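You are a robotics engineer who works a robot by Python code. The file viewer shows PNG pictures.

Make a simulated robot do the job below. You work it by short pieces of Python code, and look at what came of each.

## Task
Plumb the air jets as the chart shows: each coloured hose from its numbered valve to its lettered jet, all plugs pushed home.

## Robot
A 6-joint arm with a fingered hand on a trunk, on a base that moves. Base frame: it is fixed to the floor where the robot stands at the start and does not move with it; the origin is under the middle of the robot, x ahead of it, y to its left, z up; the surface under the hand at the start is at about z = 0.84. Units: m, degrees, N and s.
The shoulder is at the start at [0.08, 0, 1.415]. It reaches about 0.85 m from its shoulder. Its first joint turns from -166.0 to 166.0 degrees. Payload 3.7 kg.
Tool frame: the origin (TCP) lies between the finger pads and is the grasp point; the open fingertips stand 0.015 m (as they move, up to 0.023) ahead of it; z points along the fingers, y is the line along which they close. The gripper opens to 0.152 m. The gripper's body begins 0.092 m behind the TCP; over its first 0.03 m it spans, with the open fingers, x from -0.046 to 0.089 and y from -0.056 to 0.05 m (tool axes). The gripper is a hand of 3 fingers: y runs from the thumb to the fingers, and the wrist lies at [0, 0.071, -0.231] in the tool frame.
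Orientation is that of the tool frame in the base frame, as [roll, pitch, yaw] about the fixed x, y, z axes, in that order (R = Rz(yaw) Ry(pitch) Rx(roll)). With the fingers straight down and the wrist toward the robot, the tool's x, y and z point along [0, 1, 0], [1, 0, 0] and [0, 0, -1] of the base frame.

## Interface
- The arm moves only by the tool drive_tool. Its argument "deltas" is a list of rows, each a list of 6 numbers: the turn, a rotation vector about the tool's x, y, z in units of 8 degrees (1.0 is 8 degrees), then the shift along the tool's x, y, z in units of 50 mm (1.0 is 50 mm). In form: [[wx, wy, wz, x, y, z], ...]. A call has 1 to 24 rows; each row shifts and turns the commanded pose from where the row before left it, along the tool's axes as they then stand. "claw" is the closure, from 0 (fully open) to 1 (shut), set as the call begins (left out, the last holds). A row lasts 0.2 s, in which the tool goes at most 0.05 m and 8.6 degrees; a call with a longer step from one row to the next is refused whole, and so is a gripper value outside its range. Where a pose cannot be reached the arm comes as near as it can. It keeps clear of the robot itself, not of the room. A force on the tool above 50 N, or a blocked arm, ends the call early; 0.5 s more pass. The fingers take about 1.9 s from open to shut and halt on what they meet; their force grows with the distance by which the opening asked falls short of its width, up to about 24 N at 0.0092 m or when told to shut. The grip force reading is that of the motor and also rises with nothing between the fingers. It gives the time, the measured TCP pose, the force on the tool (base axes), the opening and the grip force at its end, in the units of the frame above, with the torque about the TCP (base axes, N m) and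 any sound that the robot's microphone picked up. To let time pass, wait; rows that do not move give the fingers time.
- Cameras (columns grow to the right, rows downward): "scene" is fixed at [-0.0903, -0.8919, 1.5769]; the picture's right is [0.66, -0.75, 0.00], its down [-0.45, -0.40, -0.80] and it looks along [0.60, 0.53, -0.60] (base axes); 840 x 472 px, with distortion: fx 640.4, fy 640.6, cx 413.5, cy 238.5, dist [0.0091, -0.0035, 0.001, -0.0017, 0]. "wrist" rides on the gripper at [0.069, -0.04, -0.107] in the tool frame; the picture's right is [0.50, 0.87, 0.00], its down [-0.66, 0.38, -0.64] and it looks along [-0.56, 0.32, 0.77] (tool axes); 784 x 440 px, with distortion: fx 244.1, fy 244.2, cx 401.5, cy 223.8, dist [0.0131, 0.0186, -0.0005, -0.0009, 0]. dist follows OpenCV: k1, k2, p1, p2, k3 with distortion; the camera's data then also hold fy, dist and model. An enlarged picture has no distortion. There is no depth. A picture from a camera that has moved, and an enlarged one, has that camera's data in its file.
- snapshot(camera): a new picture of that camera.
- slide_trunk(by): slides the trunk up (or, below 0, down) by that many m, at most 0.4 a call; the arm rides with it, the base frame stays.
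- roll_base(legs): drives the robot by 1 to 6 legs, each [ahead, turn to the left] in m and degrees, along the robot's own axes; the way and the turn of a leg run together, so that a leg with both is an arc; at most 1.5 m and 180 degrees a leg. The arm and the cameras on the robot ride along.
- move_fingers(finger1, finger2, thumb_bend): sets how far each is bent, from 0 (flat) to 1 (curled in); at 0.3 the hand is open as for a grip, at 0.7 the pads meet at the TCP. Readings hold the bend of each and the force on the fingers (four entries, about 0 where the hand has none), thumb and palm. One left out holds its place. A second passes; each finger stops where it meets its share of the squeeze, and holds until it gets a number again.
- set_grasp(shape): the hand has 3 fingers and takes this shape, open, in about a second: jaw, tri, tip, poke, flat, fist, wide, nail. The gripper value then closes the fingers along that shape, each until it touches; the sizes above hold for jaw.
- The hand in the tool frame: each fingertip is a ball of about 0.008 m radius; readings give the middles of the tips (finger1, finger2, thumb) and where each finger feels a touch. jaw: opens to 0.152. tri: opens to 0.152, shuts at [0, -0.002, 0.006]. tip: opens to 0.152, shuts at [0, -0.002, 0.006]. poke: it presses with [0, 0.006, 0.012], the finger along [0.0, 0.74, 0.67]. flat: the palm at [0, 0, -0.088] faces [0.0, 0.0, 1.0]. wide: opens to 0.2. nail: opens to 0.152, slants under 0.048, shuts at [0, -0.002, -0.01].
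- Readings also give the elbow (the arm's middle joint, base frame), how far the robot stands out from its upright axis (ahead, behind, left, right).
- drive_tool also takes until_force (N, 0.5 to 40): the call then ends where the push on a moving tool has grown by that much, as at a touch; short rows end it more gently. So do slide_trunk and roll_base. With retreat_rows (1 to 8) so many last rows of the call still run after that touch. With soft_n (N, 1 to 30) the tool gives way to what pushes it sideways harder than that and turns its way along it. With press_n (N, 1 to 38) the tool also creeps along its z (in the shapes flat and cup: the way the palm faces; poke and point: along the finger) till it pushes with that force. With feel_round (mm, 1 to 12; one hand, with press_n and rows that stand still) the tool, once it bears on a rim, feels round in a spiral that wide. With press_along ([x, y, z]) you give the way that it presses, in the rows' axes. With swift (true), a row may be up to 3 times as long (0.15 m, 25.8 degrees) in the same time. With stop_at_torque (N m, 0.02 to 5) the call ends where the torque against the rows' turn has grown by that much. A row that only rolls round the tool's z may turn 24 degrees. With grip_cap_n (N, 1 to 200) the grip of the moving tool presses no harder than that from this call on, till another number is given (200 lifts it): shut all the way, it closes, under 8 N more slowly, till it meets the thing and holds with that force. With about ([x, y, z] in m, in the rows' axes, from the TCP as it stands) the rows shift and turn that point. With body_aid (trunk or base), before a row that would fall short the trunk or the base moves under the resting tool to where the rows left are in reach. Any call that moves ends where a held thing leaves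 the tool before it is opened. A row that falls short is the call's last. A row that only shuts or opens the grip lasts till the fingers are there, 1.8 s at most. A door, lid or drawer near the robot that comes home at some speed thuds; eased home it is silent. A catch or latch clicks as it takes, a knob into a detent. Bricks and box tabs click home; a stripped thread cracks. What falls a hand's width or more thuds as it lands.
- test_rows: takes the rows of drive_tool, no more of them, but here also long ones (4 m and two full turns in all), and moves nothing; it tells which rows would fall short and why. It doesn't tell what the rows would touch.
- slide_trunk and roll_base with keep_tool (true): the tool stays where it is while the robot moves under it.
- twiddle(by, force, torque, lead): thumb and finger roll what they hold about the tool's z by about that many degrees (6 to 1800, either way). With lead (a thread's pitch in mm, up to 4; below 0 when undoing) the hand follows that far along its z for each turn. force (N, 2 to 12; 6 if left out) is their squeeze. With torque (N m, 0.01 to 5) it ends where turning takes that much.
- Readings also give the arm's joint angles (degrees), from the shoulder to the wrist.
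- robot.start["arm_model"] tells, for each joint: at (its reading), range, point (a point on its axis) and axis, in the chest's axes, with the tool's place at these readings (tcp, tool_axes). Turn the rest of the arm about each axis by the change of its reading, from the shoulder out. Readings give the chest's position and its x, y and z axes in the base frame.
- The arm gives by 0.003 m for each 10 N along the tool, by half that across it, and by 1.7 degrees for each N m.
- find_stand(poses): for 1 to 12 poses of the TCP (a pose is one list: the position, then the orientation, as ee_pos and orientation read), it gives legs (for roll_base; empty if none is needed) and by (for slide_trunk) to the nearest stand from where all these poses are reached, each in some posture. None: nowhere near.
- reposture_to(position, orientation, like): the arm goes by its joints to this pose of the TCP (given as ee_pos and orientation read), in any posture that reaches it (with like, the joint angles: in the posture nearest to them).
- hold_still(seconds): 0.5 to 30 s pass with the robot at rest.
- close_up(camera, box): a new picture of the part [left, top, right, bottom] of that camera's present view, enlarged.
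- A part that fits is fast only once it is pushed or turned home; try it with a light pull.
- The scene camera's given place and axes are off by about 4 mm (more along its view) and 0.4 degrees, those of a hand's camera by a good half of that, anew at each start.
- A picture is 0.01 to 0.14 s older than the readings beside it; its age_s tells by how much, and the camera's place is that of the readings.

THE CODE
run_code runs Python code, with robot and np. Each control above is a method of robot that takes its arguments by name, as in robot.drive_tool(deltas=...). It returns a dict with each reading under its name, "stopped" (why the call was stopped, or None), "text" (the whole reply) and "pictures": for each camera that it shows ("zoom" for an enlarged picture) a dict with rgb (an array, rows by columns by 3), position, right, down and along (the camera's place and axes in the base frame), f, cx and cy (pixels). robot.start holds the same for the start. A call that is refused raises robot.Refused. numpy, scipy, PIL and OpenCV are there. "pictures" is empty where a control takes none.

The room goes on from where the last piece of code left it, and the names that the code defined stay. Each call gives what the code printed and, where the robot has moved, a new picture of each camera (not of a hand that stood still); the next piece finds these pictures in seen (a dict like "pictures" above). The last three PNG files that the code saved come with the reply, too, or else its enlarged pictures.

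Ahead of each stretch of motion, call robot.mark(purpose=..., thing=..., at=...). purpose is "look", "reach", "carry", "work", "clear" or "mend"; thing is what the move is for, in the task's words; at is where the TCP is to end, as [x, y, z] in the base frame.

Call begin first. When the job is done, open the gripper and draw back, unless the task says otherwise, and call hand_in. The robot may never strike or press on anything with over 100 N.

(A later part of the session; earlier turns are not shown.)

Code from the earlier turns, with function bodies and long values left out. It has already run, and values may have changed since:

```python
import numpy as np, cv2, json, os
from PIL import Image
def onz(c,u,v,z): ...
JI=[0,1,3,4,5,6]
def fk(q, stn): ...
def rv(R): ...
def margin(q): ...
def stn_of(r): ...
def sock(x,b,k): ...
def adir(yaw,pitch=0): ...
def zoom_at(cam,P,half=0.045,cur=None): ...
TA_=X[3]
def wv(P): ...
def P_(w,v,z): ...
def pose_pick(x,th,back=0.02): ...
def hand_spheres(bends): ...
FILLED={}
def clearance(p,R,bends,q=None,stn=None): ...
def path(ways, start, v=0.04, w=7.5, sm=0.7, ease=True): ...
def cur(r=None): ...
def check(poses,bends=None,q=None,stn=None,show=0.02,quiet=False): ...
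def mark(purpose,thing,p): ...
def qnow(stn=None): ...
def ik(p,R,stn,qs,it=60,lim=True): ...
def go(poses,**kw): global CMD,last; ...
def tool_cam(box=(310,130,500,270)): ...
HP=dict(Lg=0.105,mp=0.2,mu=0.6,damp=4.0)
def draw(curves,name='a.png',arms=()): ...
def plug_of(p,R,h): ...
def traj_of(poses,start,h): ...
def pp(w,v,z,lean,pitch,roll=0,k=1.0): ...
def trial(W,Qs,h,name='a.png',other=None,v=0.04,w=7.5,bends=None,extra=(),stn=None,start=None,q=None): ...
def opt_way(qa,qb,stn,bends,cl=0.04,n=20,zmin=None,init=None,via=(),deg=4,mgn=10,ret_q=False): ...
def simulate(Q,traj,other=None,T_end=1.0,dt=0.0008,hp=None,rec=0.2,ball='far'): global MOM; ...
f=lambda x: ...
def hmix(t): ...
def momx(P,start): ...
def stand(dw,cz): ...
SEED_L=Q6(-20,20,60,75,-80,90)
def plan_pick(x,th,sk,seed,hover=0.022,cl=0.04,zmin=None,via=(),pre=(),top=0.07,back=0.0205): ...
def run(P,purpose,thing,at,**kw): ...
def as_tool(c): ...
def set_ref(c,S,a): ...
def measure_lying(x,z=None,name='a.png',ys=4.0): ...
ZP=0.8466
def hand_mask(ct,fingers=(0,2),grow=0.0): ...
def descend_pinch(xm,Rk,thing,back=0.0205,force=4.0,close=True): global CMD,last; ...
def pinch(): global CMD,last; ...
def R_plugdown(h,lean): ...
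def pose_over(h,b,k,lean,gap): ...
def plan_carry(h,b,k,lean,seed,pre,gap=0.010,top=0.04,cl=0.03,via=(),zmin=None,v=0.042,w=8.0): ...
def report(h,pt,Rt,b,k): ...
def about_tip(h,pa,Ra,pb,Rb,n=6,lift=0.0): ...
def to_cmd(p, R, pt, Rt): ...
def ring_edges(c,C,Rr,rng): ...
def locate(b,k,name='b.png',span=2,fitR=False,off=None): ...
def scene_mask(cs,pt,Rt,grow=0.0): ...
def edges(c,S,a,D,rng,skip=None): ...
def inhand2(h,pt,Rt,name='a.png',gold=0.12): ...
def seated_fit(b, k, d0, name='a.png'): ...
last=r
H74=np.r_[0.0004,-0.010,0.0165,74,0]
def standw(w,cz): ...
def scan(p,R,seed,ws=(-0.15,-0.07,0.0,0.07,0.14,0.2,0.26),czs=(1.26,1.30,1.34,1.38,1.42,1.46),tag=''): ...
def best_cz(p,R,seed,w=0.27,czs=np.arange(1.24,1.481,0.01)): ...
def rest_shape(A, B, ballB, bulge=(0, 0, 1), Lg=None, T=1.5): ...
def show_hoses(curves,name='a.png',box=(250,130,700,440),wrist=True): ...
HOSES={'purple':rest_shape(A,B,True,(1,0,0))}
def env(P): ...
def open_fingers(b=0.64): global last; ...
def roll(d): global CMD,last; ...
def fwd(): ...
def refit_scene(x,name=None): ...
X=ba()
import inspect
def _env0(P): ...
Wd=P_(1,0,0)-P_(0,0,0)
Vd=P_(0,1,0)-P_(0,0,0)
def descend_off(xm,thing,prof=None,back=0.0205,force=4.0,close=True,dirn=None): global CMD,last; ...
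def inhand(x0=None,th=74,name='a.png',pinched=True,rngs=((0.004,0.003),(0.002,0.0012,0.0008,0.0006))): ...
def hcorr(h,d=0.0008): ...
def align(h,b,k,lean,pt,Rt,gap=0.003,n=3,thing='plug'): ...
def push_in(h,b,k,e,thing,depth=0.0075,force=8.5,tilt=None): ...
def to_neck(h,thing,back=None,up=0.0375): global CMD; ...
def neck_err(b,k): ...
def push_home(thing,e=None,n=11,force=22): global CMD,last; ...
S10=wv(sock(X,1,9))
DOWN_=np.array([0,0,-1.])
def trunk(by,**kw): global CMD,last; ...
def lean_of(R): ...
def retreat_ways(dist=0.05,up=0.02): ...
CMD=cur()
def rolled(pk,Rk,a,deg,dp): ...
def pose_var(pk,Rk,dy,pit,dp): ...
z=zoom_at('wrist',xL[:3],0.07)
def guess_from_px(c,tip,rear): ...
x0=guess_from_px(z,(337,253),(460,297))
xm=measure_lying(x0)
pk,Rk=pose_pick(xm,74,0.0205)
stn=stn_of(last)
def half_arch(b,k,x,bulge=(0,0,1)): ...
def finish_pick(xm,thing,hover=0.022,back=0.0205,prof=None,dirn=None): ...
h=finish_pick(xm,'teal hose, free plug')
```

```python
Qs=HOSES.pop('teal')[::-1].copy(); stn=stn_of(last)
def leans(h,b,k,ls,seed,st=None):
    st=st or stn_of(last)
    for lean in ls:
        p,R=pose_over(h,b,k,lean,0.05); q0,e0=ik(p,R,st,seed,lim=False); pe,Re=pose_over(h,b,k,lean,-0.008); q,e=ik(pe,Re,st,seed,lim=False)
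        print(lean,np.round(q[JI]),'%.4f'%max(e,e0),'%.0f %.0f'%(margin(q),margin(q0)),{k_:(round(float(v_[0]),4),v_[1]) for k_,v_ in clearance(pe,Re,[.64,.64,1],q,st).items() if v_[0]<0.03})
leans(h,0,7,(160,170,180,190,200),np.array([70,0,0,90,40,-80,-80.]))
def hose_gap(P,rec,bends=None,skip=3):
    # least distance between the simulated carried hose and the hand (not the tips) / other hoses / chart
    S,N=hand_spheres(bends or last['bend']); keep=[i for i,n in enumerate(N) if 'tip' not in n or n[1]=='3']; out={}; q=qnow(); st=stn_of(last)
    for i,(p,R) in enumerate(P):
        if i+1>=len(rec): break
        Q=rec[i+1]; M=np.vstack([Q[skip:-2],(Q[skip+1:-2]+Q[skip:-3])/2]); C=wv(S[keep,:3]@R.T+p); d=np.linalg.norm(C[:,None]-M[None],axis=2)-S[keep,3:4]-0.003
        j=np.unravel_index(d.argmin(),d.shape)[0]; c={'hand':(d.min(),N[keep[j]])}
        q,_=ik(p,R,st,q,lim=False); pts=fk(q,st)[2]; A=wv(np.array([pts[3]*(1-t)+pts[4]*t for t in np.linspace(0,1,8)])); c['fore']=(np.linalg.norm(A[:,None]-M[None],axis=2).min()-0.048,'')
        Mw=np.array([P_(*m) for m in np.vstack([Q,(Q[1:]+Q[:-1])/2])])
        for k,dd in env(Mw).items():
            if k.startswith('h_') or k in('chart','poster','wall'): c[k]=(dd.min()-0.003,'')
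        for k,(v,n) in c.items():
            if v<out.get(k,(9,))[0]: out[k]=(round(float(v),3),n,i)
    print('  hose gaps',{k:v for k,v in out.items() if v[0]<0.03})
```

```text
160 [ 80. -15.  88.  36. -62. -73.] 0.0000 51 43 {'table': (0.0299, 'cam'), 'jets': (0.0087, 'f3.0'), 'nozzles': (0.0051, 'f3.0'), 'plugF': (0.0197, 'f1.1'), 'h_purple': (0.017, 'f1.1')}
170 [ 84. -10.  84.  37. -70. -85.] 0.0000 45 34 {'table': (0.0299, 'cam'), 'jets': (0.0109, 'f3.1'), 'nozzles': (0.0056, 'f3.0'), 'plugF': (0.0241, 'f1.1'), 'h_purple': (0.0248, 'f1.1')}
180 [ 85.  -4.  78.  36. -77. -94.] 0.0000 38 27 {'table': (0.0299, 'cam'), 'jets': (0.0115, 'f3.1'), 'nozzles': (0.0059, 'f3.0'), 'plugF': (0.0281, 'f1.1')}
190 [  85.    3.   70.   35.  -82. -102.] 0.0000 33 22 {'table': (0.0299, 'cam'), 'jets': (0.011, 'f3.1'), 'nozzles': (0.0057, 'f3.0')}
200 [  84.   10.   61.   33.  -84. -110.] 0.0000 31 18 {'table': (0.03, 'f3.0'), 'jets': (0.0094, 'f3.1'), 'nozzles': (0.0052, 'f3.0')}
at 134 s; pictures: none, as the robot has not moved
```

```python
p,R=cur(); 
p1,R1=pose_var(p,R,-3,8,np.array([0,0,0.03])+Vd*0.004); p2,R2=pose_var(p,R,-5,22,np.array([0,0,0.075])+Vd*0.02+Wd*0.008)
pre=[(p1,R1,0.7),(p2,R2)]
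P,pe,ok=plan_carry(h,0,7,180,np.array([85,-4,0,78,36,-77,-94.]),pre,gap=0.010,top=0.05,cl=0.035)
oth=(S10,DOWN_); Qe,rec=simulate(Qs,traj_of(P,CMD,h),other=oth,ball='none'); hose_gap(P,rec)
draw([(c,(170,210,210),1) for c in rec[::2]]+[(Qe,(0,140,140),3),(HOSES['purple'],(120,0,160),2)]); print(ok)
for i,(p_,R_) in enumerate(P): print(i,np.round(plug_of(p_,R_,h)[0],3),np.round(plug_of(p_,R_,h)[1],2),'%.0f'%lean_of(R_),'%.3f'%np.linalg.norm(plug_of(p_,R_,h)[0]-S10),np.round(np.linalg.norm(MOM[i+1]),4))
```

```text
rows 20 ikerr 0.0000 margin 5 (3, [5, 6, 97, 35, -110, 80]) max dq 14 end [85, -5, 83, 36, -80, -91] {'table': (0.0165, 'f2.tip', 0), 'h_purple': (0.0178, 'f2.0', 2)}
  seated: {'jets': (0.0086, 'f3.1'), 'nozzles': (0.0013, 'f3.0')}
  hose gaps {'hand': (0.019, 'f1.1', 10)}
True
0 [0.459 0.359 0.86 ] [-0.33 -0.94 -0.04] 286 0.395 0.0045
1 [0.46  0.363 0.876] [-0.3  -0.95 -0.12] 285 0.391 0.0002
2 [0.464 0.371 0.896] [-0.28 -0.93 -0.24] 272 0.383 0.0032
3 [0.474 0.385 0.909] [-0.26 -0.9  -0.35] 123 0.367 0.0046
4 [0.489 0.409 0.909] [-0.26 -0.87 -0.43] 137 0.340 0.0103
5 [0.504 0.439 0.908] [-0.26 -0.83 -0.5 ] 147 0.307 0.0149
6 [0.515 0.471 0.912] [-0.27 -0.78 -0.56] 152 0.274 0.0186
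7 [0.519 0.503 0.92 ] [-0.28 -0.73 -0.63] 157 0.244 0.0206
8 [0.518 0.534 0.931] [-0.29 -0.67 -0.69] 160 0.217 0.0214
9 [0.511 0.564 0.942] [-0.29 -0.6  -0.75] 164 0.196 0.0204
10 [0.499 0.59  0.951] [-0.28 -0.53 -0.8 ] 167 0.182 0.0177
11 [0.483 0.612 0.958] [-0.26 -0.45 -0.86] 170 0.177 0.0134
12 [0.465 0.629 0.961] [-0.23 -0.37 -0.9 ] 172 0.178 0.0086
13 [0.445 0.642 0.962] [-0.19 -0.28 -0.94] 174 0.185 0.004
14 [0.424 0.651 0.959] [-0.14 -0.19 -0.97] 177 0.196 0.0014
15 [0.403 0.657 0.955] [-0.08 -0.1  -0.99] 178 0.209 0.0062
16 [0.387 0.66  0.947] [-0.02 -0.03 -1.  ] 180 0.219 0.01
17 [0.382 0.661 0.93 ] [-0. -0. -1.] 180 0.219 0.0095
18 [0.381 0.661 0.912] [-0. -0. -1.] 180 0.216 0.0071
19 [0.381 0.661 0.901] [ 0. -0. -1.] 180 0.214 0.0052
at 134 s; pictures: a.png
```

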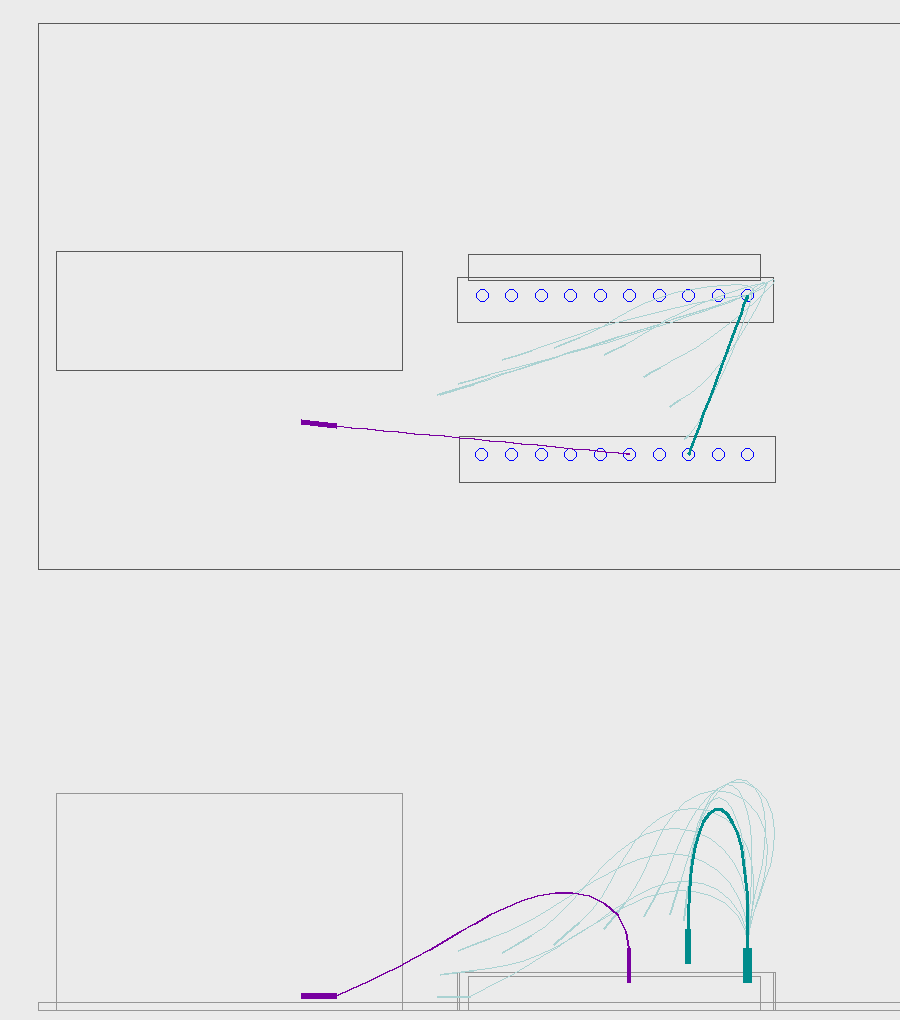

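```python
def carry_trial(h,b,k,lean,seed,pre,Qs,oth,col=(0,140,140),show=True,**kw):
    P,pe,ok=plan_carry(h,b,k,lean,seed,pre,**kw)
    Qe,rec=simulate(Qs,traj_of(P,CMD,h),other=oth,ball='none' if oth is not None else 'far'); hose_gap(P,rec)
    draw([(c,(170,200,200),1) for c in rec[::2]]+[(Qe,col,3)]+[(N,(120,0,160),2) for N in HOSES.values()]); print('ok',ok,'max moment %.4f'%max(np.linalg.norm(m) for m in MOM[1:]))
    if show:
        for i,(p_,R_) in enumerate(P): print(i,np.round(plug_of(p_,R_,h)[0],3),np.round(plug_of(p_,R_,h)[1],2),'%.0f'%lean_of(R_),np.round(np.linalg.norm(MOM[i+1]),4))
    return P,pe,ok,Qe
P,pe,ok,Qe=carry_trial(h,0,7,180,np.array([85,-4,0,78,36,-77,-94.]),pre,Qs,oth,gap=0.010,top=0.05,cl=0.035,via=[(0.35,[0.50,0.47,0.98],[0.03,0.03,0.03],[-0.2,-0.5,-0.84],0.06)])
```

```text
rows 21 ikerr 0.0000 margin 5 (3, [4, 6, 97, 36, -110, 81]) max dq 18 end [85, -5, 83, 36, -80, -91] {'table': (0.0161, 'f2.tip', 0), 'h_purple': (0.0172, 'f2.0', 2)}
  seated: {'jets': (0.0086, 'f3.1'), 'nozzles': (0.0013, 'f3.0')}
  hose gaps {'hand': (0.02, 'f1.1', 6)}
ok True max moment 0.0097
0 [0.459 0.359 0.859] [-0.33 -0.94 -0.03] 286 0.0045
1 [0.46  0.363 0.875] [-0.3  -0.95 -0.12] 285 0.0002
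2 [0.464 0.369 0.894] [-0.28 -0.93 -0.23] 280 0.0031
3 [0.47  0.378 0.91 ] [-0.27 -0.9  -0.34] 115 0.0026
4 [0.478 0.385 0.917] [-0.28 -0.85 -0.44] 125 0.003
5 [0.486 0.394 0.92 ] [-0.29 -0.8  -0.52] 133 0.003
6 [0.493 0.405 0.925] [-0.3  -0.74 -0.6 ] 139 0.0022
7 [0.498 0.419 0.933] [-0.3  -0.68 -0.67] 144 0.0014
8 [0.5   0.437 0.943] [-0.29 -0.62 -0.73] 148 0.0011
9 [0.501 0.457 0.955] [-0.27 -0.54 -0.79] 151 0.0018
10 [0.498 0.481 0.967] [-0.26 -0.47 -0.85] 155 0.0031
11 [0.493 0.508 0.978] [-0.24 -0.39 -0.89] 158 0.0044
12 [0.486 0.539 0.986] [-0.22 -0.31 -0.93] 162 0.0052
13 [0.475 0.573 0.988] [-0.2  -0.23 -0.95] 166 0.0052
14 [0.46  0.606 0.984] [-0.17 -0.17 -0.97] 170 0.0051
15 [0.439 0.635 0.977] [-0.12 -0.11 -0.99] 173 0.0057
16 [0.412 0.654 0.966] [-0.06 -0.06 -1.  ] 177 0.0077
17 [0.39  0.66  0.949] [-0.02 -0.02 -1.  ] 179 0.0097
18 [0.382 0.661 0.929] [-0. -0. -1.] 180 0.009
19 [0.381 0.661 0.912] [-0. -0. -1.] 180 0.0071
20 [0.381 0.661 0.901] [ 0. -0. -1.] 180 0.0054
at 134 s; pictures: a.png
```

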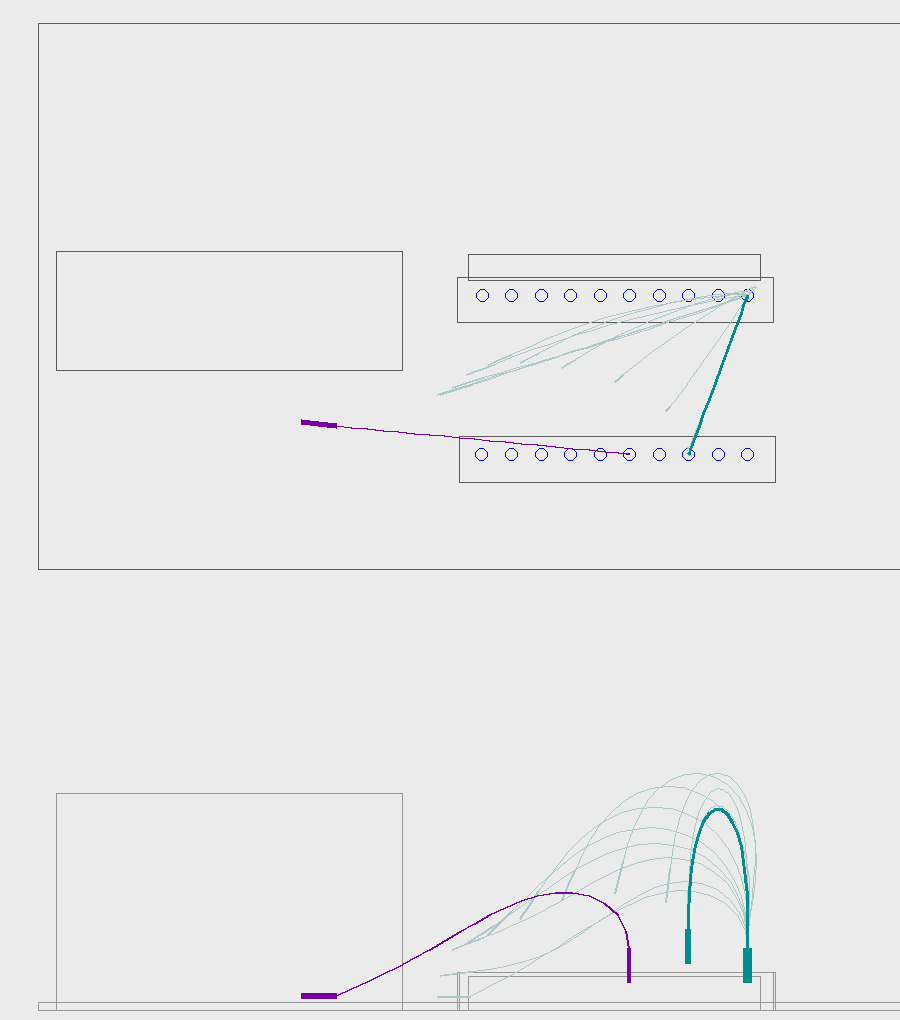

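```python
run(P,'carry','teal hose plug to jet H',pe)
h=inhand(h,name='a.png'); pt,Rt=locate(0,7); e=report(hcorr(h),pt,Rt,0,7)
```

```text
err mm [ 0.8 -1.  -2.3] deg [-0.31  0.1  -0.04]
stopped: None | time_s 138.9 | ee_pos [0.4396, -0.6203, 0.9126] | force [-0.7, 0.6, -0.3] | wrist_torque [0.02, 0.03, 0.0] | bend [0.69, 0.69, 1.0] | finger forces [8.2, 8.6, 0.1, 0.0, 0.0, 0.0] | joint angles [85.1, -4.7, 0.0, 82.8, 35.7, -79.5, -91.5] | chest position [0.1116, -0.399, 1.4718]
   extra: {'touch': [[0.0058, 0.0065, 0.0072], [-0.0063, 0.0074, 0.0057], None], "joints allow a turn about the tool's z of": [100.0, -60.0]}
in hand: shoulder [-0.0003 -0.0114  0.0136] theta 76.4 skew -2.4 pinch back 0.0216 x 0.0006 out 0.0026 [97] med 0.134 tipmid -0.0003
locate: n [40, 40, 23, 0] med px 0.05 tool - reading mm (w,v,z) [ 0.9 -1.   0.8] deg [0.16 0.01 0.18] dR -0.00006
pin tip - socket (w,v,z) mm [ 2.1 -0.4  8.3] tilt (w,v) deg [-1.5 -0.3]
at 139 s; pictures: scene, wrist, a.png, b.png
```

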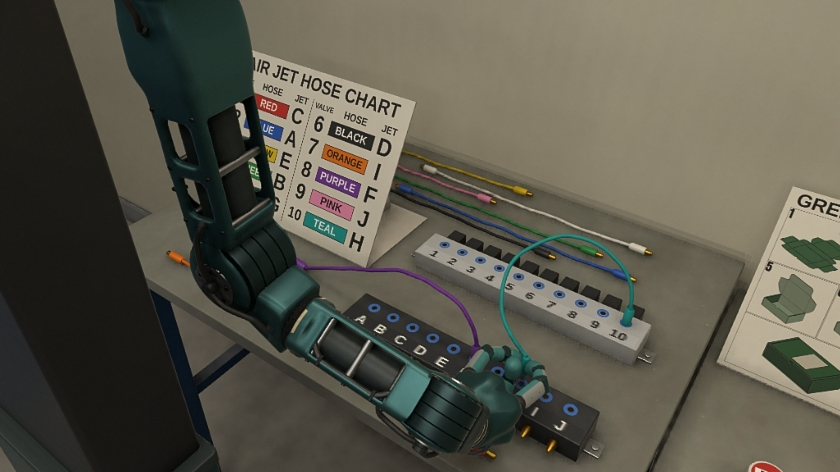

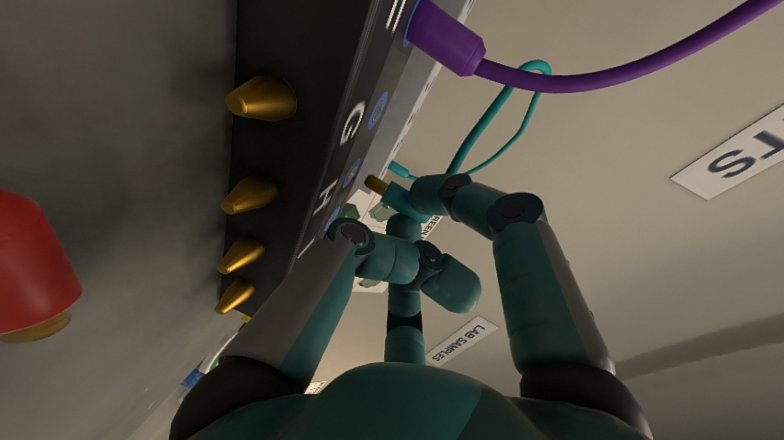

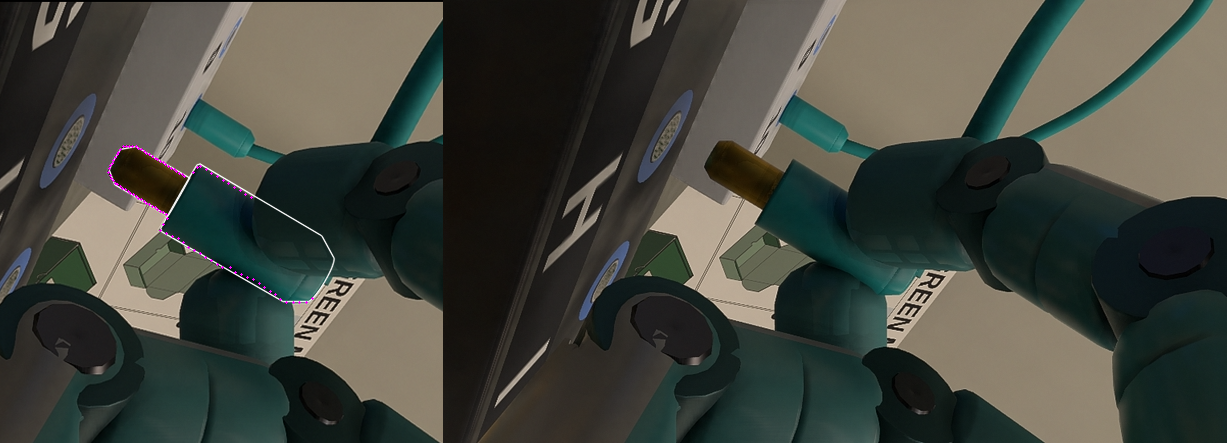

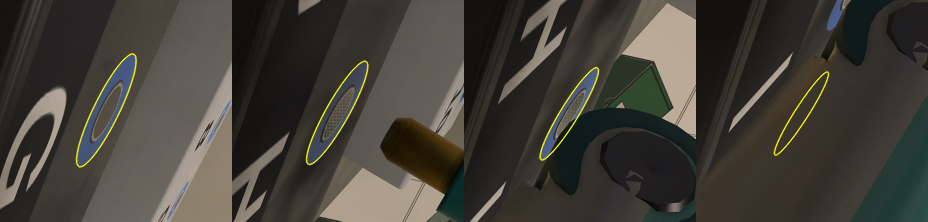

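```python
Pteal=P; p,R=cur()
Qs2=Qs.copy(); start=(Pteal[0][0],Pteal[0][1])
res={}
for Lg in (0.12,0.14):
    Qe,rec=simulate(Qs2,traj_of(Pteal,start,h),other=oth,ball='held',hp=dict(HP,Lg=Lg),T_end=3); res[Lg]=Qe; print(Lg,Qe[:,2].max(),Qe[np.argmax(Qe[:,2])])
show_hoses([(res[0.12],(255,255,0)),(res[0.14],(255,0,0))],box=(400,190,700,440))
```

```text
0.12 0.9625158039059356 [0.5892 0.6783 0.9625]
0.14 0.9990097089468946 [0.5149 0.8117 0.999 ]
at 139 s; pictures: a.png
```

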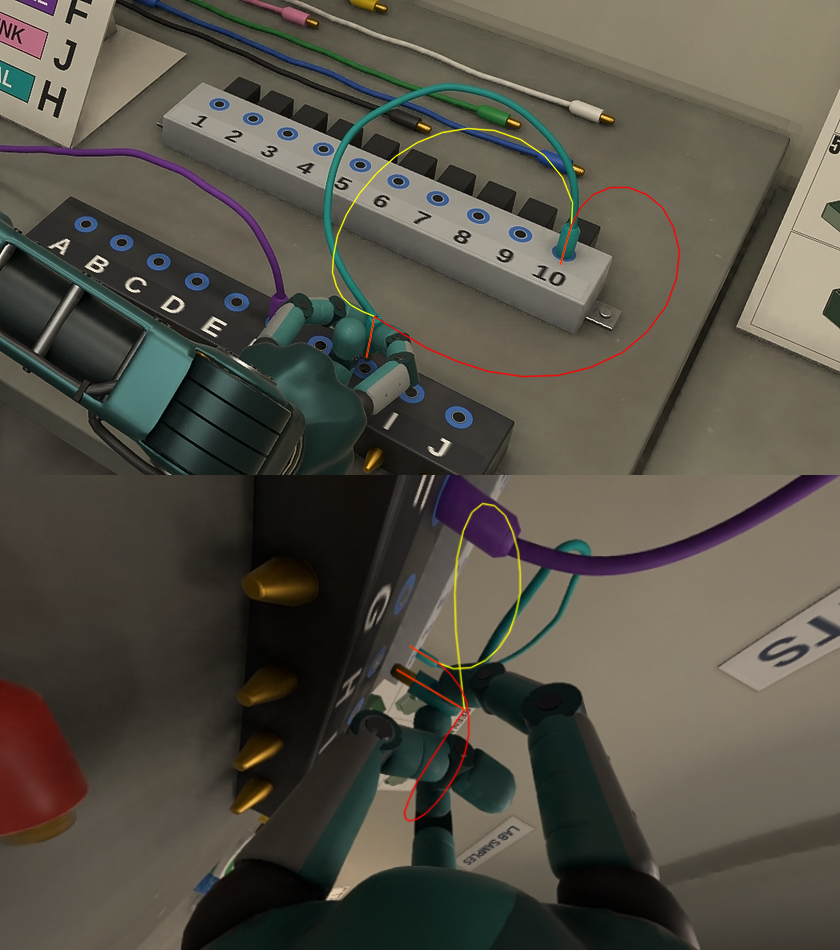

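```python
def centre(h,b,k,e,thing,gap=0.0035):
    p,R=CMD; d=-(Wd*e[0]+Vd*e[1]); dz=gap-e[2]; n=max(2,int(np.ceil(-dz/0.004)))
    P=[(p+d*min(1,(i+1)/(n-0.5))+[0,0,dz*(i+1)/n],R) for i in range(n)]; mark('carry',thing,p+d+[0,0,-e[2]-0.013]); go(P,until_force=5)
    pt,Rt=locate(b,k); return report(hcorr(h),pt,Rt,b,k)
e=centre(h,0,7,e,'teal hose plug to jet H')
h2=inhand(h,name='c.png')
if np.hypot(*e[:2])<0.002:
    r=push_in(h,0,7,e,'teal hose plug into jet H',depth=0.0115,force=8.0)
ct,cw=tool_cam(); Image.fromarray(ct['rgb']).save('a.png')
```

```text
err mm [ 0.4  0.3 -2.9] deg [-0.31  0.1   0.06]
stopped: None | time_s 139.8 | ee_pos [0.4371, -0.6196, 0.9072] | force [0.1, -0.4, 0.2] | wrist_torque [0.0, 0.01, 0.02] | bend [0.69, 0.69, 1.0] | finger forces [8.2, 8.6, 0.1, 0.1, 0.1, 0.1] | joint angles [85.6, -4.5, 0.0, 81.6, 35.7, -79.0, -92.4] | chest position [0.1116, -0.3989, 1.4718]
   extra: {'touch': [[0.0057, 0.0067, 0.0069], [-0.0061, 0.0068, 0.0061], None], "joints allow a turn about the tool's z of": [90.0, -60.0]}
locate: n [40, 38, 17, 0] med px 0.07 tool - reading mm (w,v,z) [ 1.  -0.2  1.8] deg [0.14 0.13 0.07] dR -0.00005
pin tip - socket (w,v,z) mm [-0.3 -0.6  3.8] tilt (w,v) deg [-1.6 -0.3]
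in hand: shoulder [-0.0003 -0.0114  0.0135] theta 76.5 skew -2.3 pinch back 0.0216 x 0.0006 out 0.0026 [96] med 0.137 tipmid -0.0003
  err mm [ 0.4 -0.4  3. ] deg [-0.31  0.1  -0.04]
stopped: stopped in row 11: the force on the tool changed by as much as was asked; the commanded pose now lies on the row's line, as far along as the tool got | time_s 142.6 | ee_pos [0.4374, -0.6209, 0.8978] | force [-1.1, 0.8, 1.2] | wrist_torque [0.0, -0.02, 0.0] | bend [0.69, 0.69, 1.0] | finger forces [10.3, 9.5, 0.0, 0.0, 0.0, 0.0] | joint angles [85.7, -3.5, 0.0, 78.0, 36.0, -76.9, -94.1] | chest position [0.1115, -0.399, 1.4708]
   extra: {'touch': [[0.0061, 0.0073, 0.0075], [-0.0059, 0.0081, 0.008], None], "joints allow a turn about the tool's z of": [80.0, -60.0], 'stopped in row 11': "the force on the tool changed by as much as was asked; the commanded pose now lies on the row's line, as far along as the tool got"}
  went down mm 9.4 => depth about 5.6
at 143 s; pictures: scene, wrist, b.png, c.png, a.png
```

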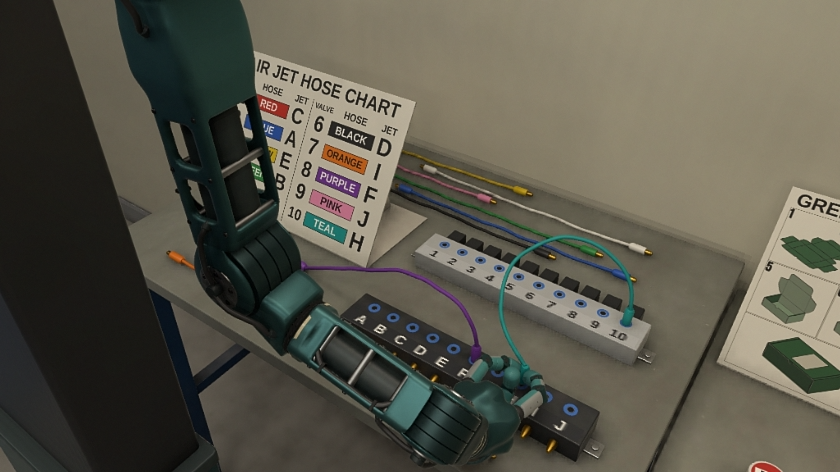

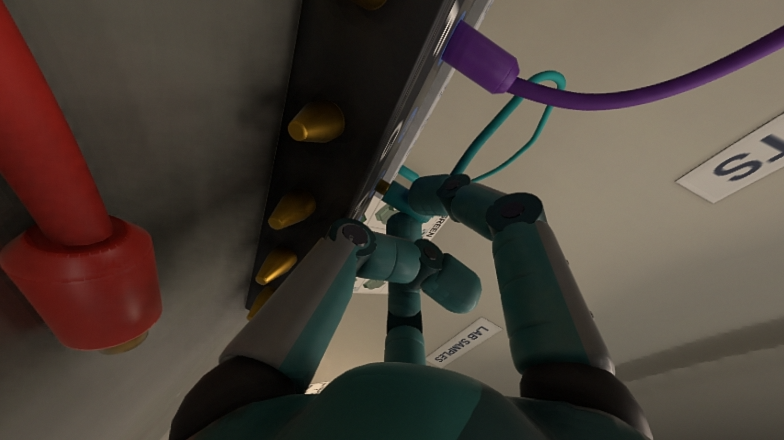

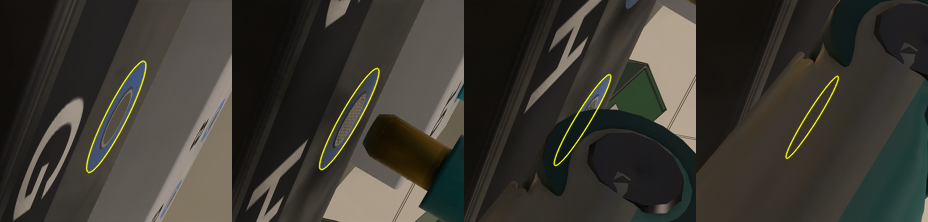

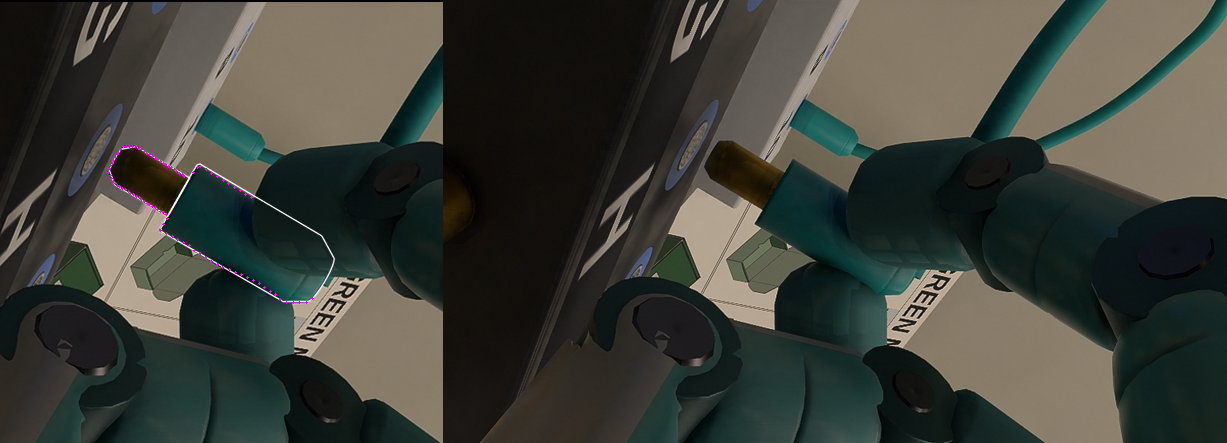

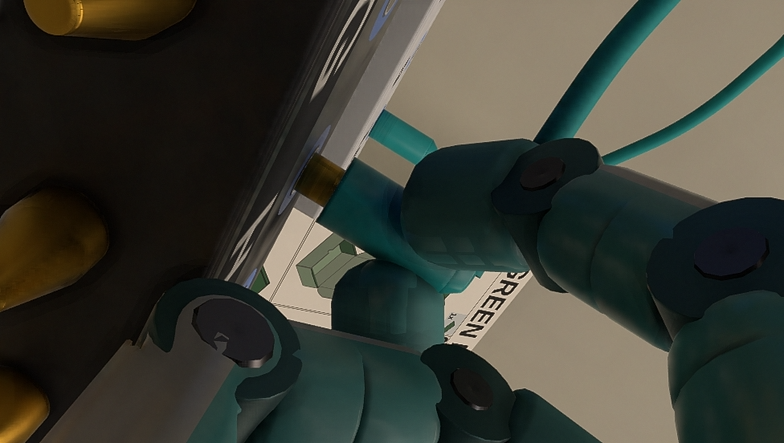

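```python
to_neck(h,'back of the teal plug',back=0.0205)
e=neck_err(0,7)
ct,cw=tool_cam(); Image.fromarray(ct['rgb']).save('a.png')
```

```text
stopped: None | time_s 143.9 | ee_pos [0.4378, -0.6203, 0.8967] | force [-1.1, -0.9, -0.6] | bend [0.64, 0.64, 1.0] | finger forces [0.0, 0.0, 0.0, 0.0, 0.0, 0.0]
   extra: {'mean force': [-0.55, 0.46, 0.82]}
  shift (w,v,z) mm [ 4.7 -0.4 19.8]
  err mm [-0.9 -0.3  0.2] deg [0. 0. 0.]
stopped: None | time_s 145.0 | ee_pos [0.4415, -0.6197, 0.9167] | force [0.8, 1.0, -0.8] | wrist_torque [-0.01, -0.05, -0.01] | bend [0.64, 0.64, 1.0] | finger forces [0.0, 0.0, 0.1, 0.0, 0.0, 0.0] | joint angles [84.5, -4.9, 0.0, 84.0, 35.5, -80.0, -90.3] | chest position [0.1118, -0.3991, 1.4723]
   extra: {"joints allow a turn about the tool's z of": [100.0, -60.0]}
locate: n [40, 34, 30, 0] med px 0.12 tool - reading mm (w,v,z) [ 1.1 -0.4  0.7] deg [0.16 0.11 0.17] dR -0.00005
NECK - socket mm [ 0.5  0.4 44.1]
at 145 s; pictures: scene, wrist, b.png, a.png
```

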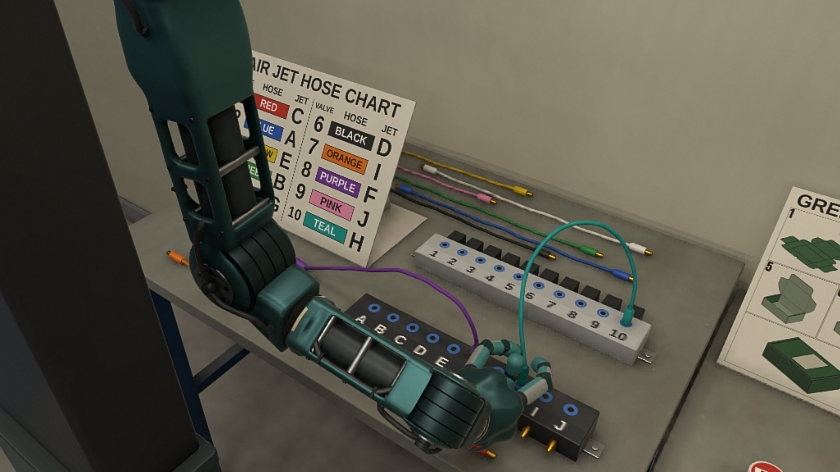

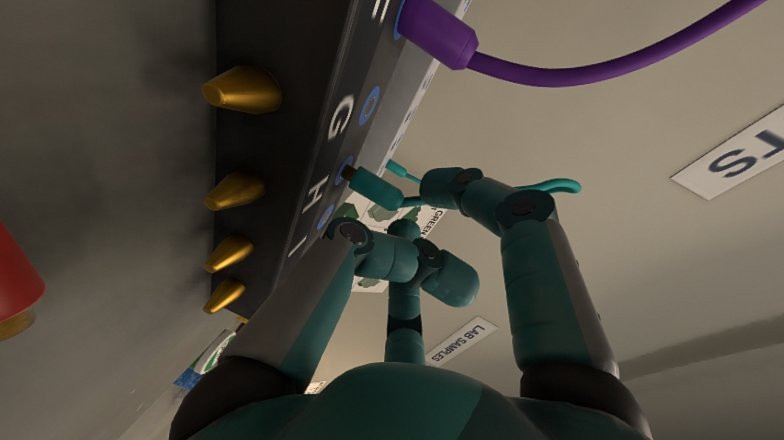

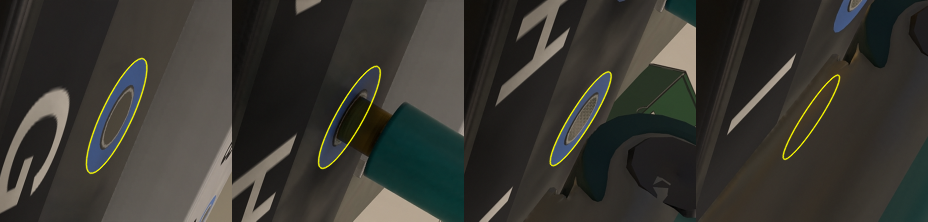

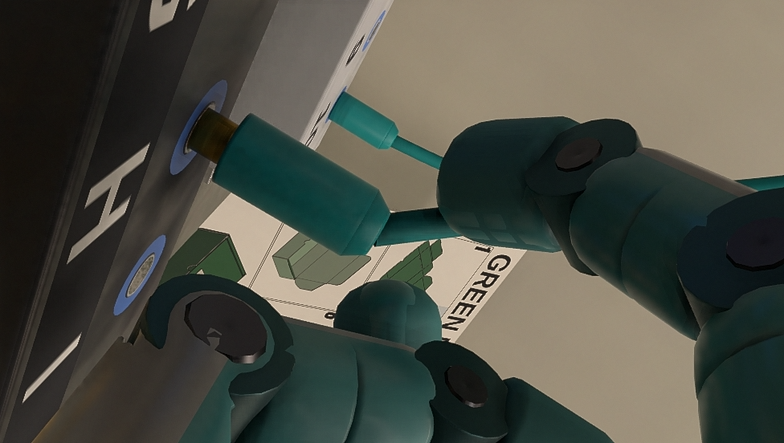

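```python
r=push_home('teal hose plug into jet H',e,n=12)
ct,cw=tool_cam(); Image.fromarray(ct['rgb']).save('a.png')
```

```text
stopped: None | time_s 146.6 | ee_pos [0.4418, -0.6201, 0.9167] | force [0.7, -0.3, 0.7] | bend [0.7, 0.71, 1.0] | finger forces [0.0, 0.0, 0.1, 0.0, 0.1, 0.0]
   extra: {'mean force': [0.7, -0.34, 0.45]}
  err mm [ 2.6 -3.3 19.8] deg [-0.2  -1.12 -0.15]
stopped: stopped in row 8: the force on the tool changed by as much as was asked; the commanded pose now lies on the row's line, as far along as the tool got | time_s 148.8 | ee_pos [0.4445, -0.6224, 0.9123] | force [0.8, 1.6, 6.9] | wrist_torque [0.02, 0.02, 0.03] | bend [0.7, 0.71, 1.0] | finger forces [4.4, 3.1, 0.0, 0.1, 0.0, 0.0] | joint angles [84.6, -4.1, 0.0, 81.4, 36.8, -78.3, -91.9] | chest position [0.1121, -0.3985, 1.4714]
   extra: {'touch': [[0.0048, -0.0001, 0.0012], [-0.0033, 0.0002, 0.0016], None], "joints allow a turn about the tool's z of": [90.0, -60.0], 'stopped in row 8': "the force on the tool changed by as much as was asked; the commanded pose now lies on the row's line, as far along as the tool got"}
SOUND: []
at 149 s; pictures: scene, wrist, a.png
```

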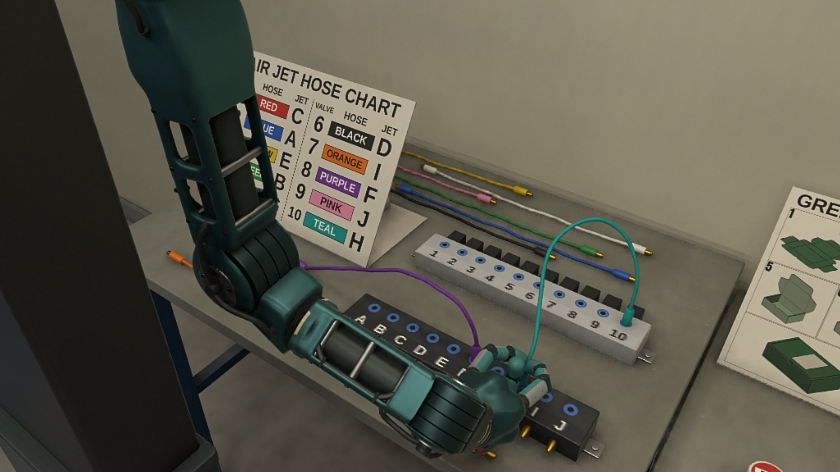

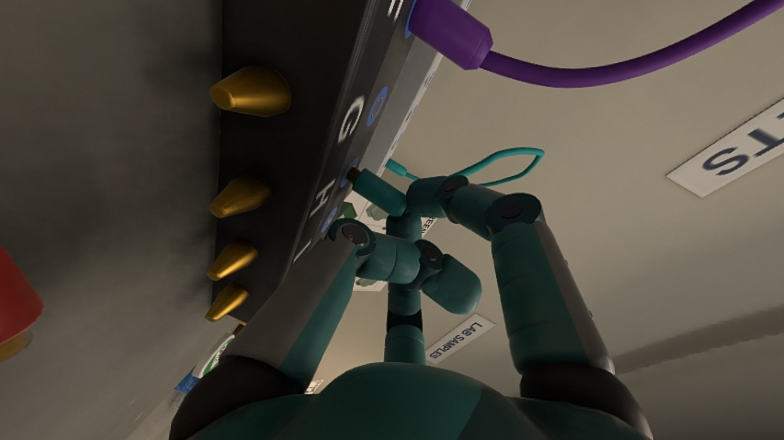

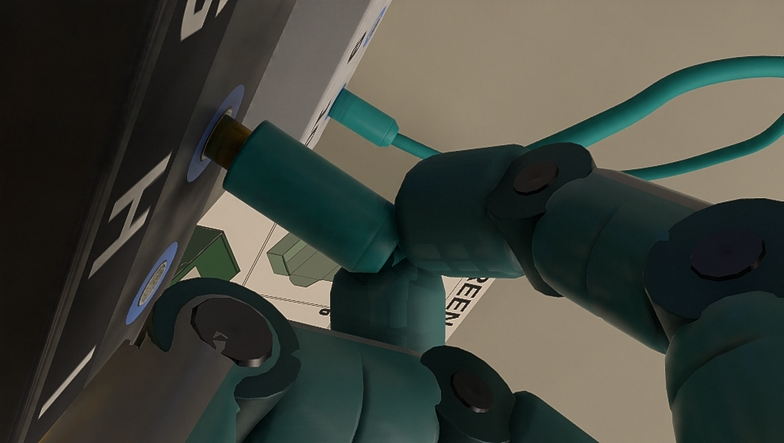

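```python
LOG=[]
def stage(d,n=3,still=3,force=30,thing='teal hose plug into jet H'):
    global last,CMD
    p,R=CMD; p0,R0=cur(); q0=qnow(); P=[(p+np.array(d)*(i+1)/n,R) for i in range(n)]+[(p+np.array(d),R)]*still
    r=go(P,until_force=force); p1,R1=cur(); LOG.append(dict(d=np.array(d),dp=p1-p0,dr=rv(R1@R0.T),dq=qnow()-q0,q=qnow(),F=r.get('mean force'),stopped=r['stopped']))
    print('  moved',np.round((p1-p0)*1000,1),'rot',np.round(np.degrees(rv(R1@R0.T)),2),'dq',np.round(qnow()-q0,2),[l for l in r['text'].split('\n') if 'heard' in l or 'mean' in l]); return r
print(last['text']); print(last.keys())
mark('work','teal hose plug into jet H',cur()[0]+[0,0,-0.006])
r=stage(np.array([-0.003,0.0045,-0.008]),n=4)
ct,cw=tool_cam(); Image.fromarray(ct['rgb']).save('a.png')
```

```text
time_s: 148.8
ee_pos: [0.4445, -0.6224, 0.9123]
orientation: [104.1, -2.2, 95.1]
force: [0.8, 1.6, 6.9]
wrist_torque: [0.02, 0.02, 0.03]
grip_width: 0.0374
finger_force: 3.8
shape: fingers
bend: [0.7, 0.71, 1.0]
finger forces: [4.4, 3.1, 0.0, 0.1, 0.0, 0.0]
fingertips: [[0.0089, 0.0051, 0.0024], [-0.0082, 0.005, 0.002], [0.0, 0.0294, -0.0426]]
touch: [[0.0048, -0.0001, 0.0012], [-0.0033, 0.0002, 0.0016], -]
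joint angles: [84.6, -4.1, 0.0, 81.4, 36.8, -78.3, -91.9]
elbow: [0.1961, -0.4016, 1.129]
joints allow a turn about the tool's z of: [90.0, -60.0]
trunk travel left (down, up): [-0.833, 0.007]
robot x, y, heading: [0.1123, -0.4016, 5.2]
stands out: [0.327, 0.268, 0.304, 0.309]
chest position: [0.1121, -0.3985, 1.4714]
chest axes: [[0.9959, 0.091, 0.0001], [-0.091, 0.9959, -0.0004], [-0.0001, 0.0004, 1.0]]
stopped in row 8: the force on the tool changed by as much as was asked; the commanded pose now lies on the row's line, as far along as the tool got
dict_keys(['stopped', 'text', 'time_s', 'ee_pos', 'orientation', 'force', 'wrist_torque', 'grip_width', 'finger_force', 'shape', 'bend', 'finger forces', 'fingertips', 'touch', 'joint angles', 'elbow', "joints allow a turn about the tool's z of", 'trunk travel left (down, up)', 'robot x, y, heading', 'stands out', 'chest position', 'chest axes', 'stopped in row 8', 'pictures'])
  err mm [ 1.2 -1.2  7.2] deg [-0.35 -0.53 -0.12]
stopped: None | time_s 150.3 | ee_pos [0.4427, -0.6191, 0.9115] | force [4.5, -0.6, 19.4] | wrist_torque [0.03, -0.06, 0.02] | bend [0.7, 0.71, 1.0] | finger forces [7.8, 8.7, 0.0, 0.0, 0.0, 0.0] | joint angles [85.1, -4.3, 0.0, 80.7, 37.4, -77.6, -93.0] | chest position [0.1119, -0.3989, 1.4719]
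   extra: {'mean force': [3.93, -0.1, 19.48], 'touch': [[0.0048, 0.0008, 0.0022], [-0.004, 0.0012, 0.002], None], "joints allow a turn about the tool's z of": [90.0, -60.0]}
  moved [-1.8  3.3 -0.8] rot [-0.35 -0.53 -0.12] dq [ 0.42 -0.7   0.    0.02  0.59  0.66 -1.02] ['mean force: [3.93, -0.1, 19.48]']
at 150 s; pictures: scene, wrist, a.png
```

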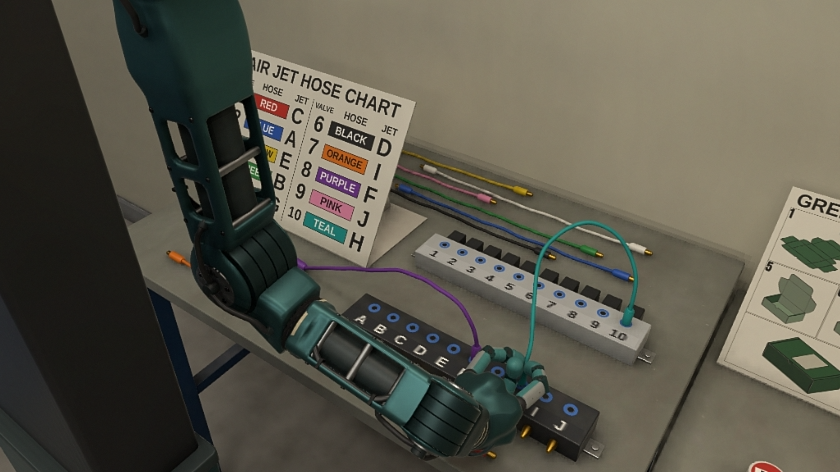

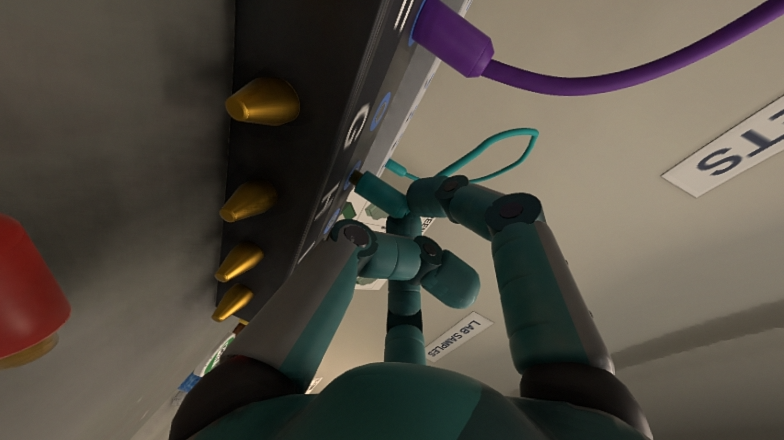

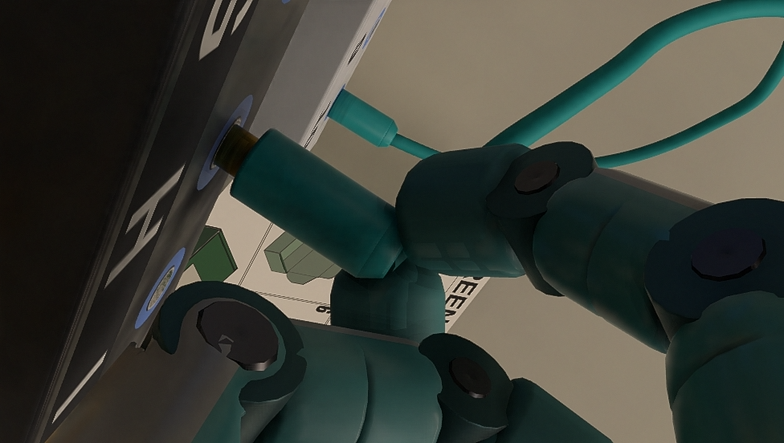

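```python
r=stage(np.array([0.0016,0.0012,-0.007]),n=4,still=2,force=14)
ct,cw=tool_cam(); Image.fromarray(ct['rgb']).save('a.png')
```

```text
err mm [ 1.8 -2.6  4.9] deg [-0.36 -0.43 -0.01]
stopped: None | time_s 151.9 | ee_pos [0.4449, -0.6193, 0.9022] | force [4.0, 0.4, 19.0] | wrist_torque [0.05, -0.06, 0.0] | bend [0.7, 0.7, 1.0] | finger forces [9.1, 12.0, 0.0, 0.0, 0.1, 0.1] | joint angles [84.6, -3.9, 0.0, 78.4, 37.6, -75.8, -93.8] | chest position [0.1107, -0.3995, 1.4719]
   extra: {'mean force': [3.49, -0.5, 23.76], 'touch': [[0.0063, 0.0036, 0.0024], [-0.0048, 0.0021, 0.003], None], "joints allow a turn about the tool's z of": [80.0, -60.0], 'heard': 'snap'}
  moved [ 2.2 -0.2 -9.3] rot [-0.01  0.1   0.1 ] dq [-0.82  0.72  0.   -2.84  0.25  2.11 -0.74] ['mean force: [3.49, -0.5, 23.76]', 'heard: snap']
at 152 s; pictures: scene, wrist, a.png
```

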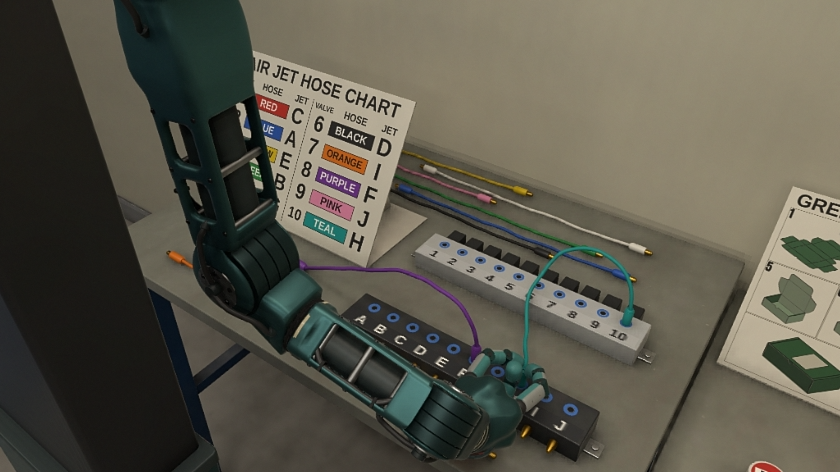

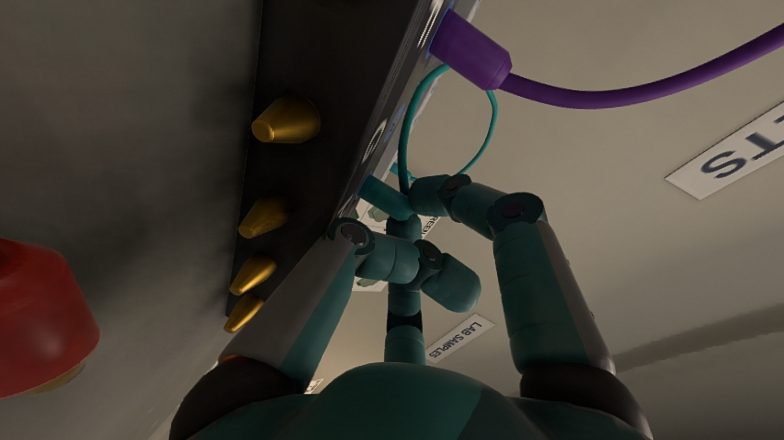

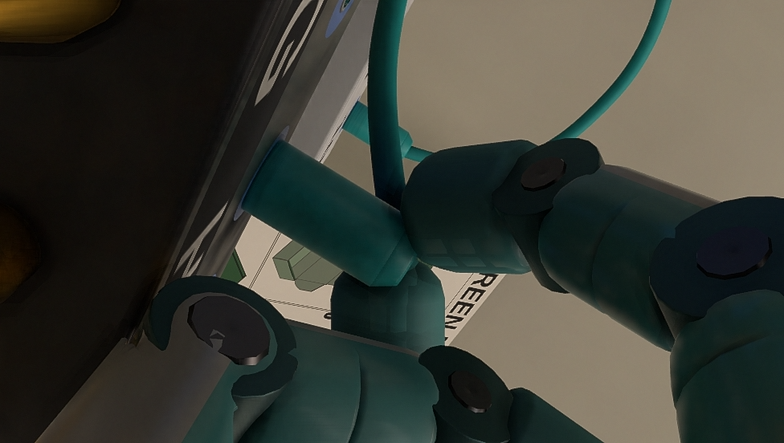

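```python
FILLED[(0,7)]='teal'
def let_go(thing,b=0.64,dist=0.045,up=0.02,run_retreat=True):
    global CMD
    F=(last.get('mean force') or last['force'])[2]; F=min(F,last['force'][2]+1); p,R=CMD
    W=retreat_ways(dist,up); mark('clear',thing,W[-1][0])
    if F>5:
        u=min(0.00055*F,0.014); go([(p+[0,0,u*0.5],R),(p+[0,0,u],R)])
    open_fingers(b); CMD=cur()
    if run_retreat: go(path(retreat_ways(dist,up),CMD))
let_go('teal hose plug in jet H',run_retreat=False)
stn=stn_of(last); xP=np.r_[P_(0.4205,0.190,ZP),np.radians(82.5)+TA_,0]; xP=refit_scene(xP,'b.png')
pk,Rk=pose_pick(xP,74,0.0205)
for dz in (0,0.022,0.06):
    q,e=ik(pk+[0,0,dz],Rk,stn,SEED_L,lim=False);print(np.round(q[JI]),round(margin(q)),{k:(round(float(v[0]),3),v[1]) for k,v in clearance(pk+[0,0,dz],Rk,[.64,.64,1],q,stn).items() if v[0]<0.05})
```

```text
err mm [ 1.4 -1.  -2.7] deg [-0.04  0.4  -0.08]
stopped: None | time_s 152.6 | ee_pos [0.4445, -0.6177, 0.9056] | force [2.9, -2.4, 0.1] | wrist_torque [0.0, 0.01, 0.0] | bend [0.7, 0.7, 1.0] | finger forces [3.8, 6.6, 0.0, 0.0, 0.0, 0.0] | joint angles [84.4, -4.6, 0.0, 80.7, 36.7, -77.1, -92.3] | chest position [0.1138, -0.4008, 1.472]
   extra: {'touch': [[0.0044, 0.0018, 0.0022], [-0.0043, 0.0018, 0.0035], None], "joints allow a turn about the tool's z of": [90.0, -60.0]}
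stopped: None | time_s 153.8 | ee_pos [0.4428, -0.6163, 0.9063] | force [-0.4, 0.3, 0.2] | bend [0.64, 0.64, 1.0] | finger forces [0.0, 0.0, 0.0, 0.0, 0.0, 0.0]
   extra: {'mean force': [1.08, -0.52, 0.23]}
scene: [0.4195 0.1896 0.8466] yaw 82.8 [40] 0.031
[-17.  -5.  87.  56. -66.  97.] 49 {'table': (0.001, 'f1.tip'), 'chart': (0.032, 'f1.1'), 'chartfoot': (0.031, 'f1.1'), 'h_purple': (0.004, 'f1.tip')}
[-17.  -5.  93.  54. -69. 101.] 46 {'table': (0.023, 'f1.tip'), 'chart': (0.042, 'f1.1'), 'chartfoot': (0.045, 'f1.1'), 'h_purple': (0.016, 'f1.tip')}
[-17.  -6. 102.  52. -74. 108.] 41 {}
at 154 s; pictures: scene, wrist, b.png
```

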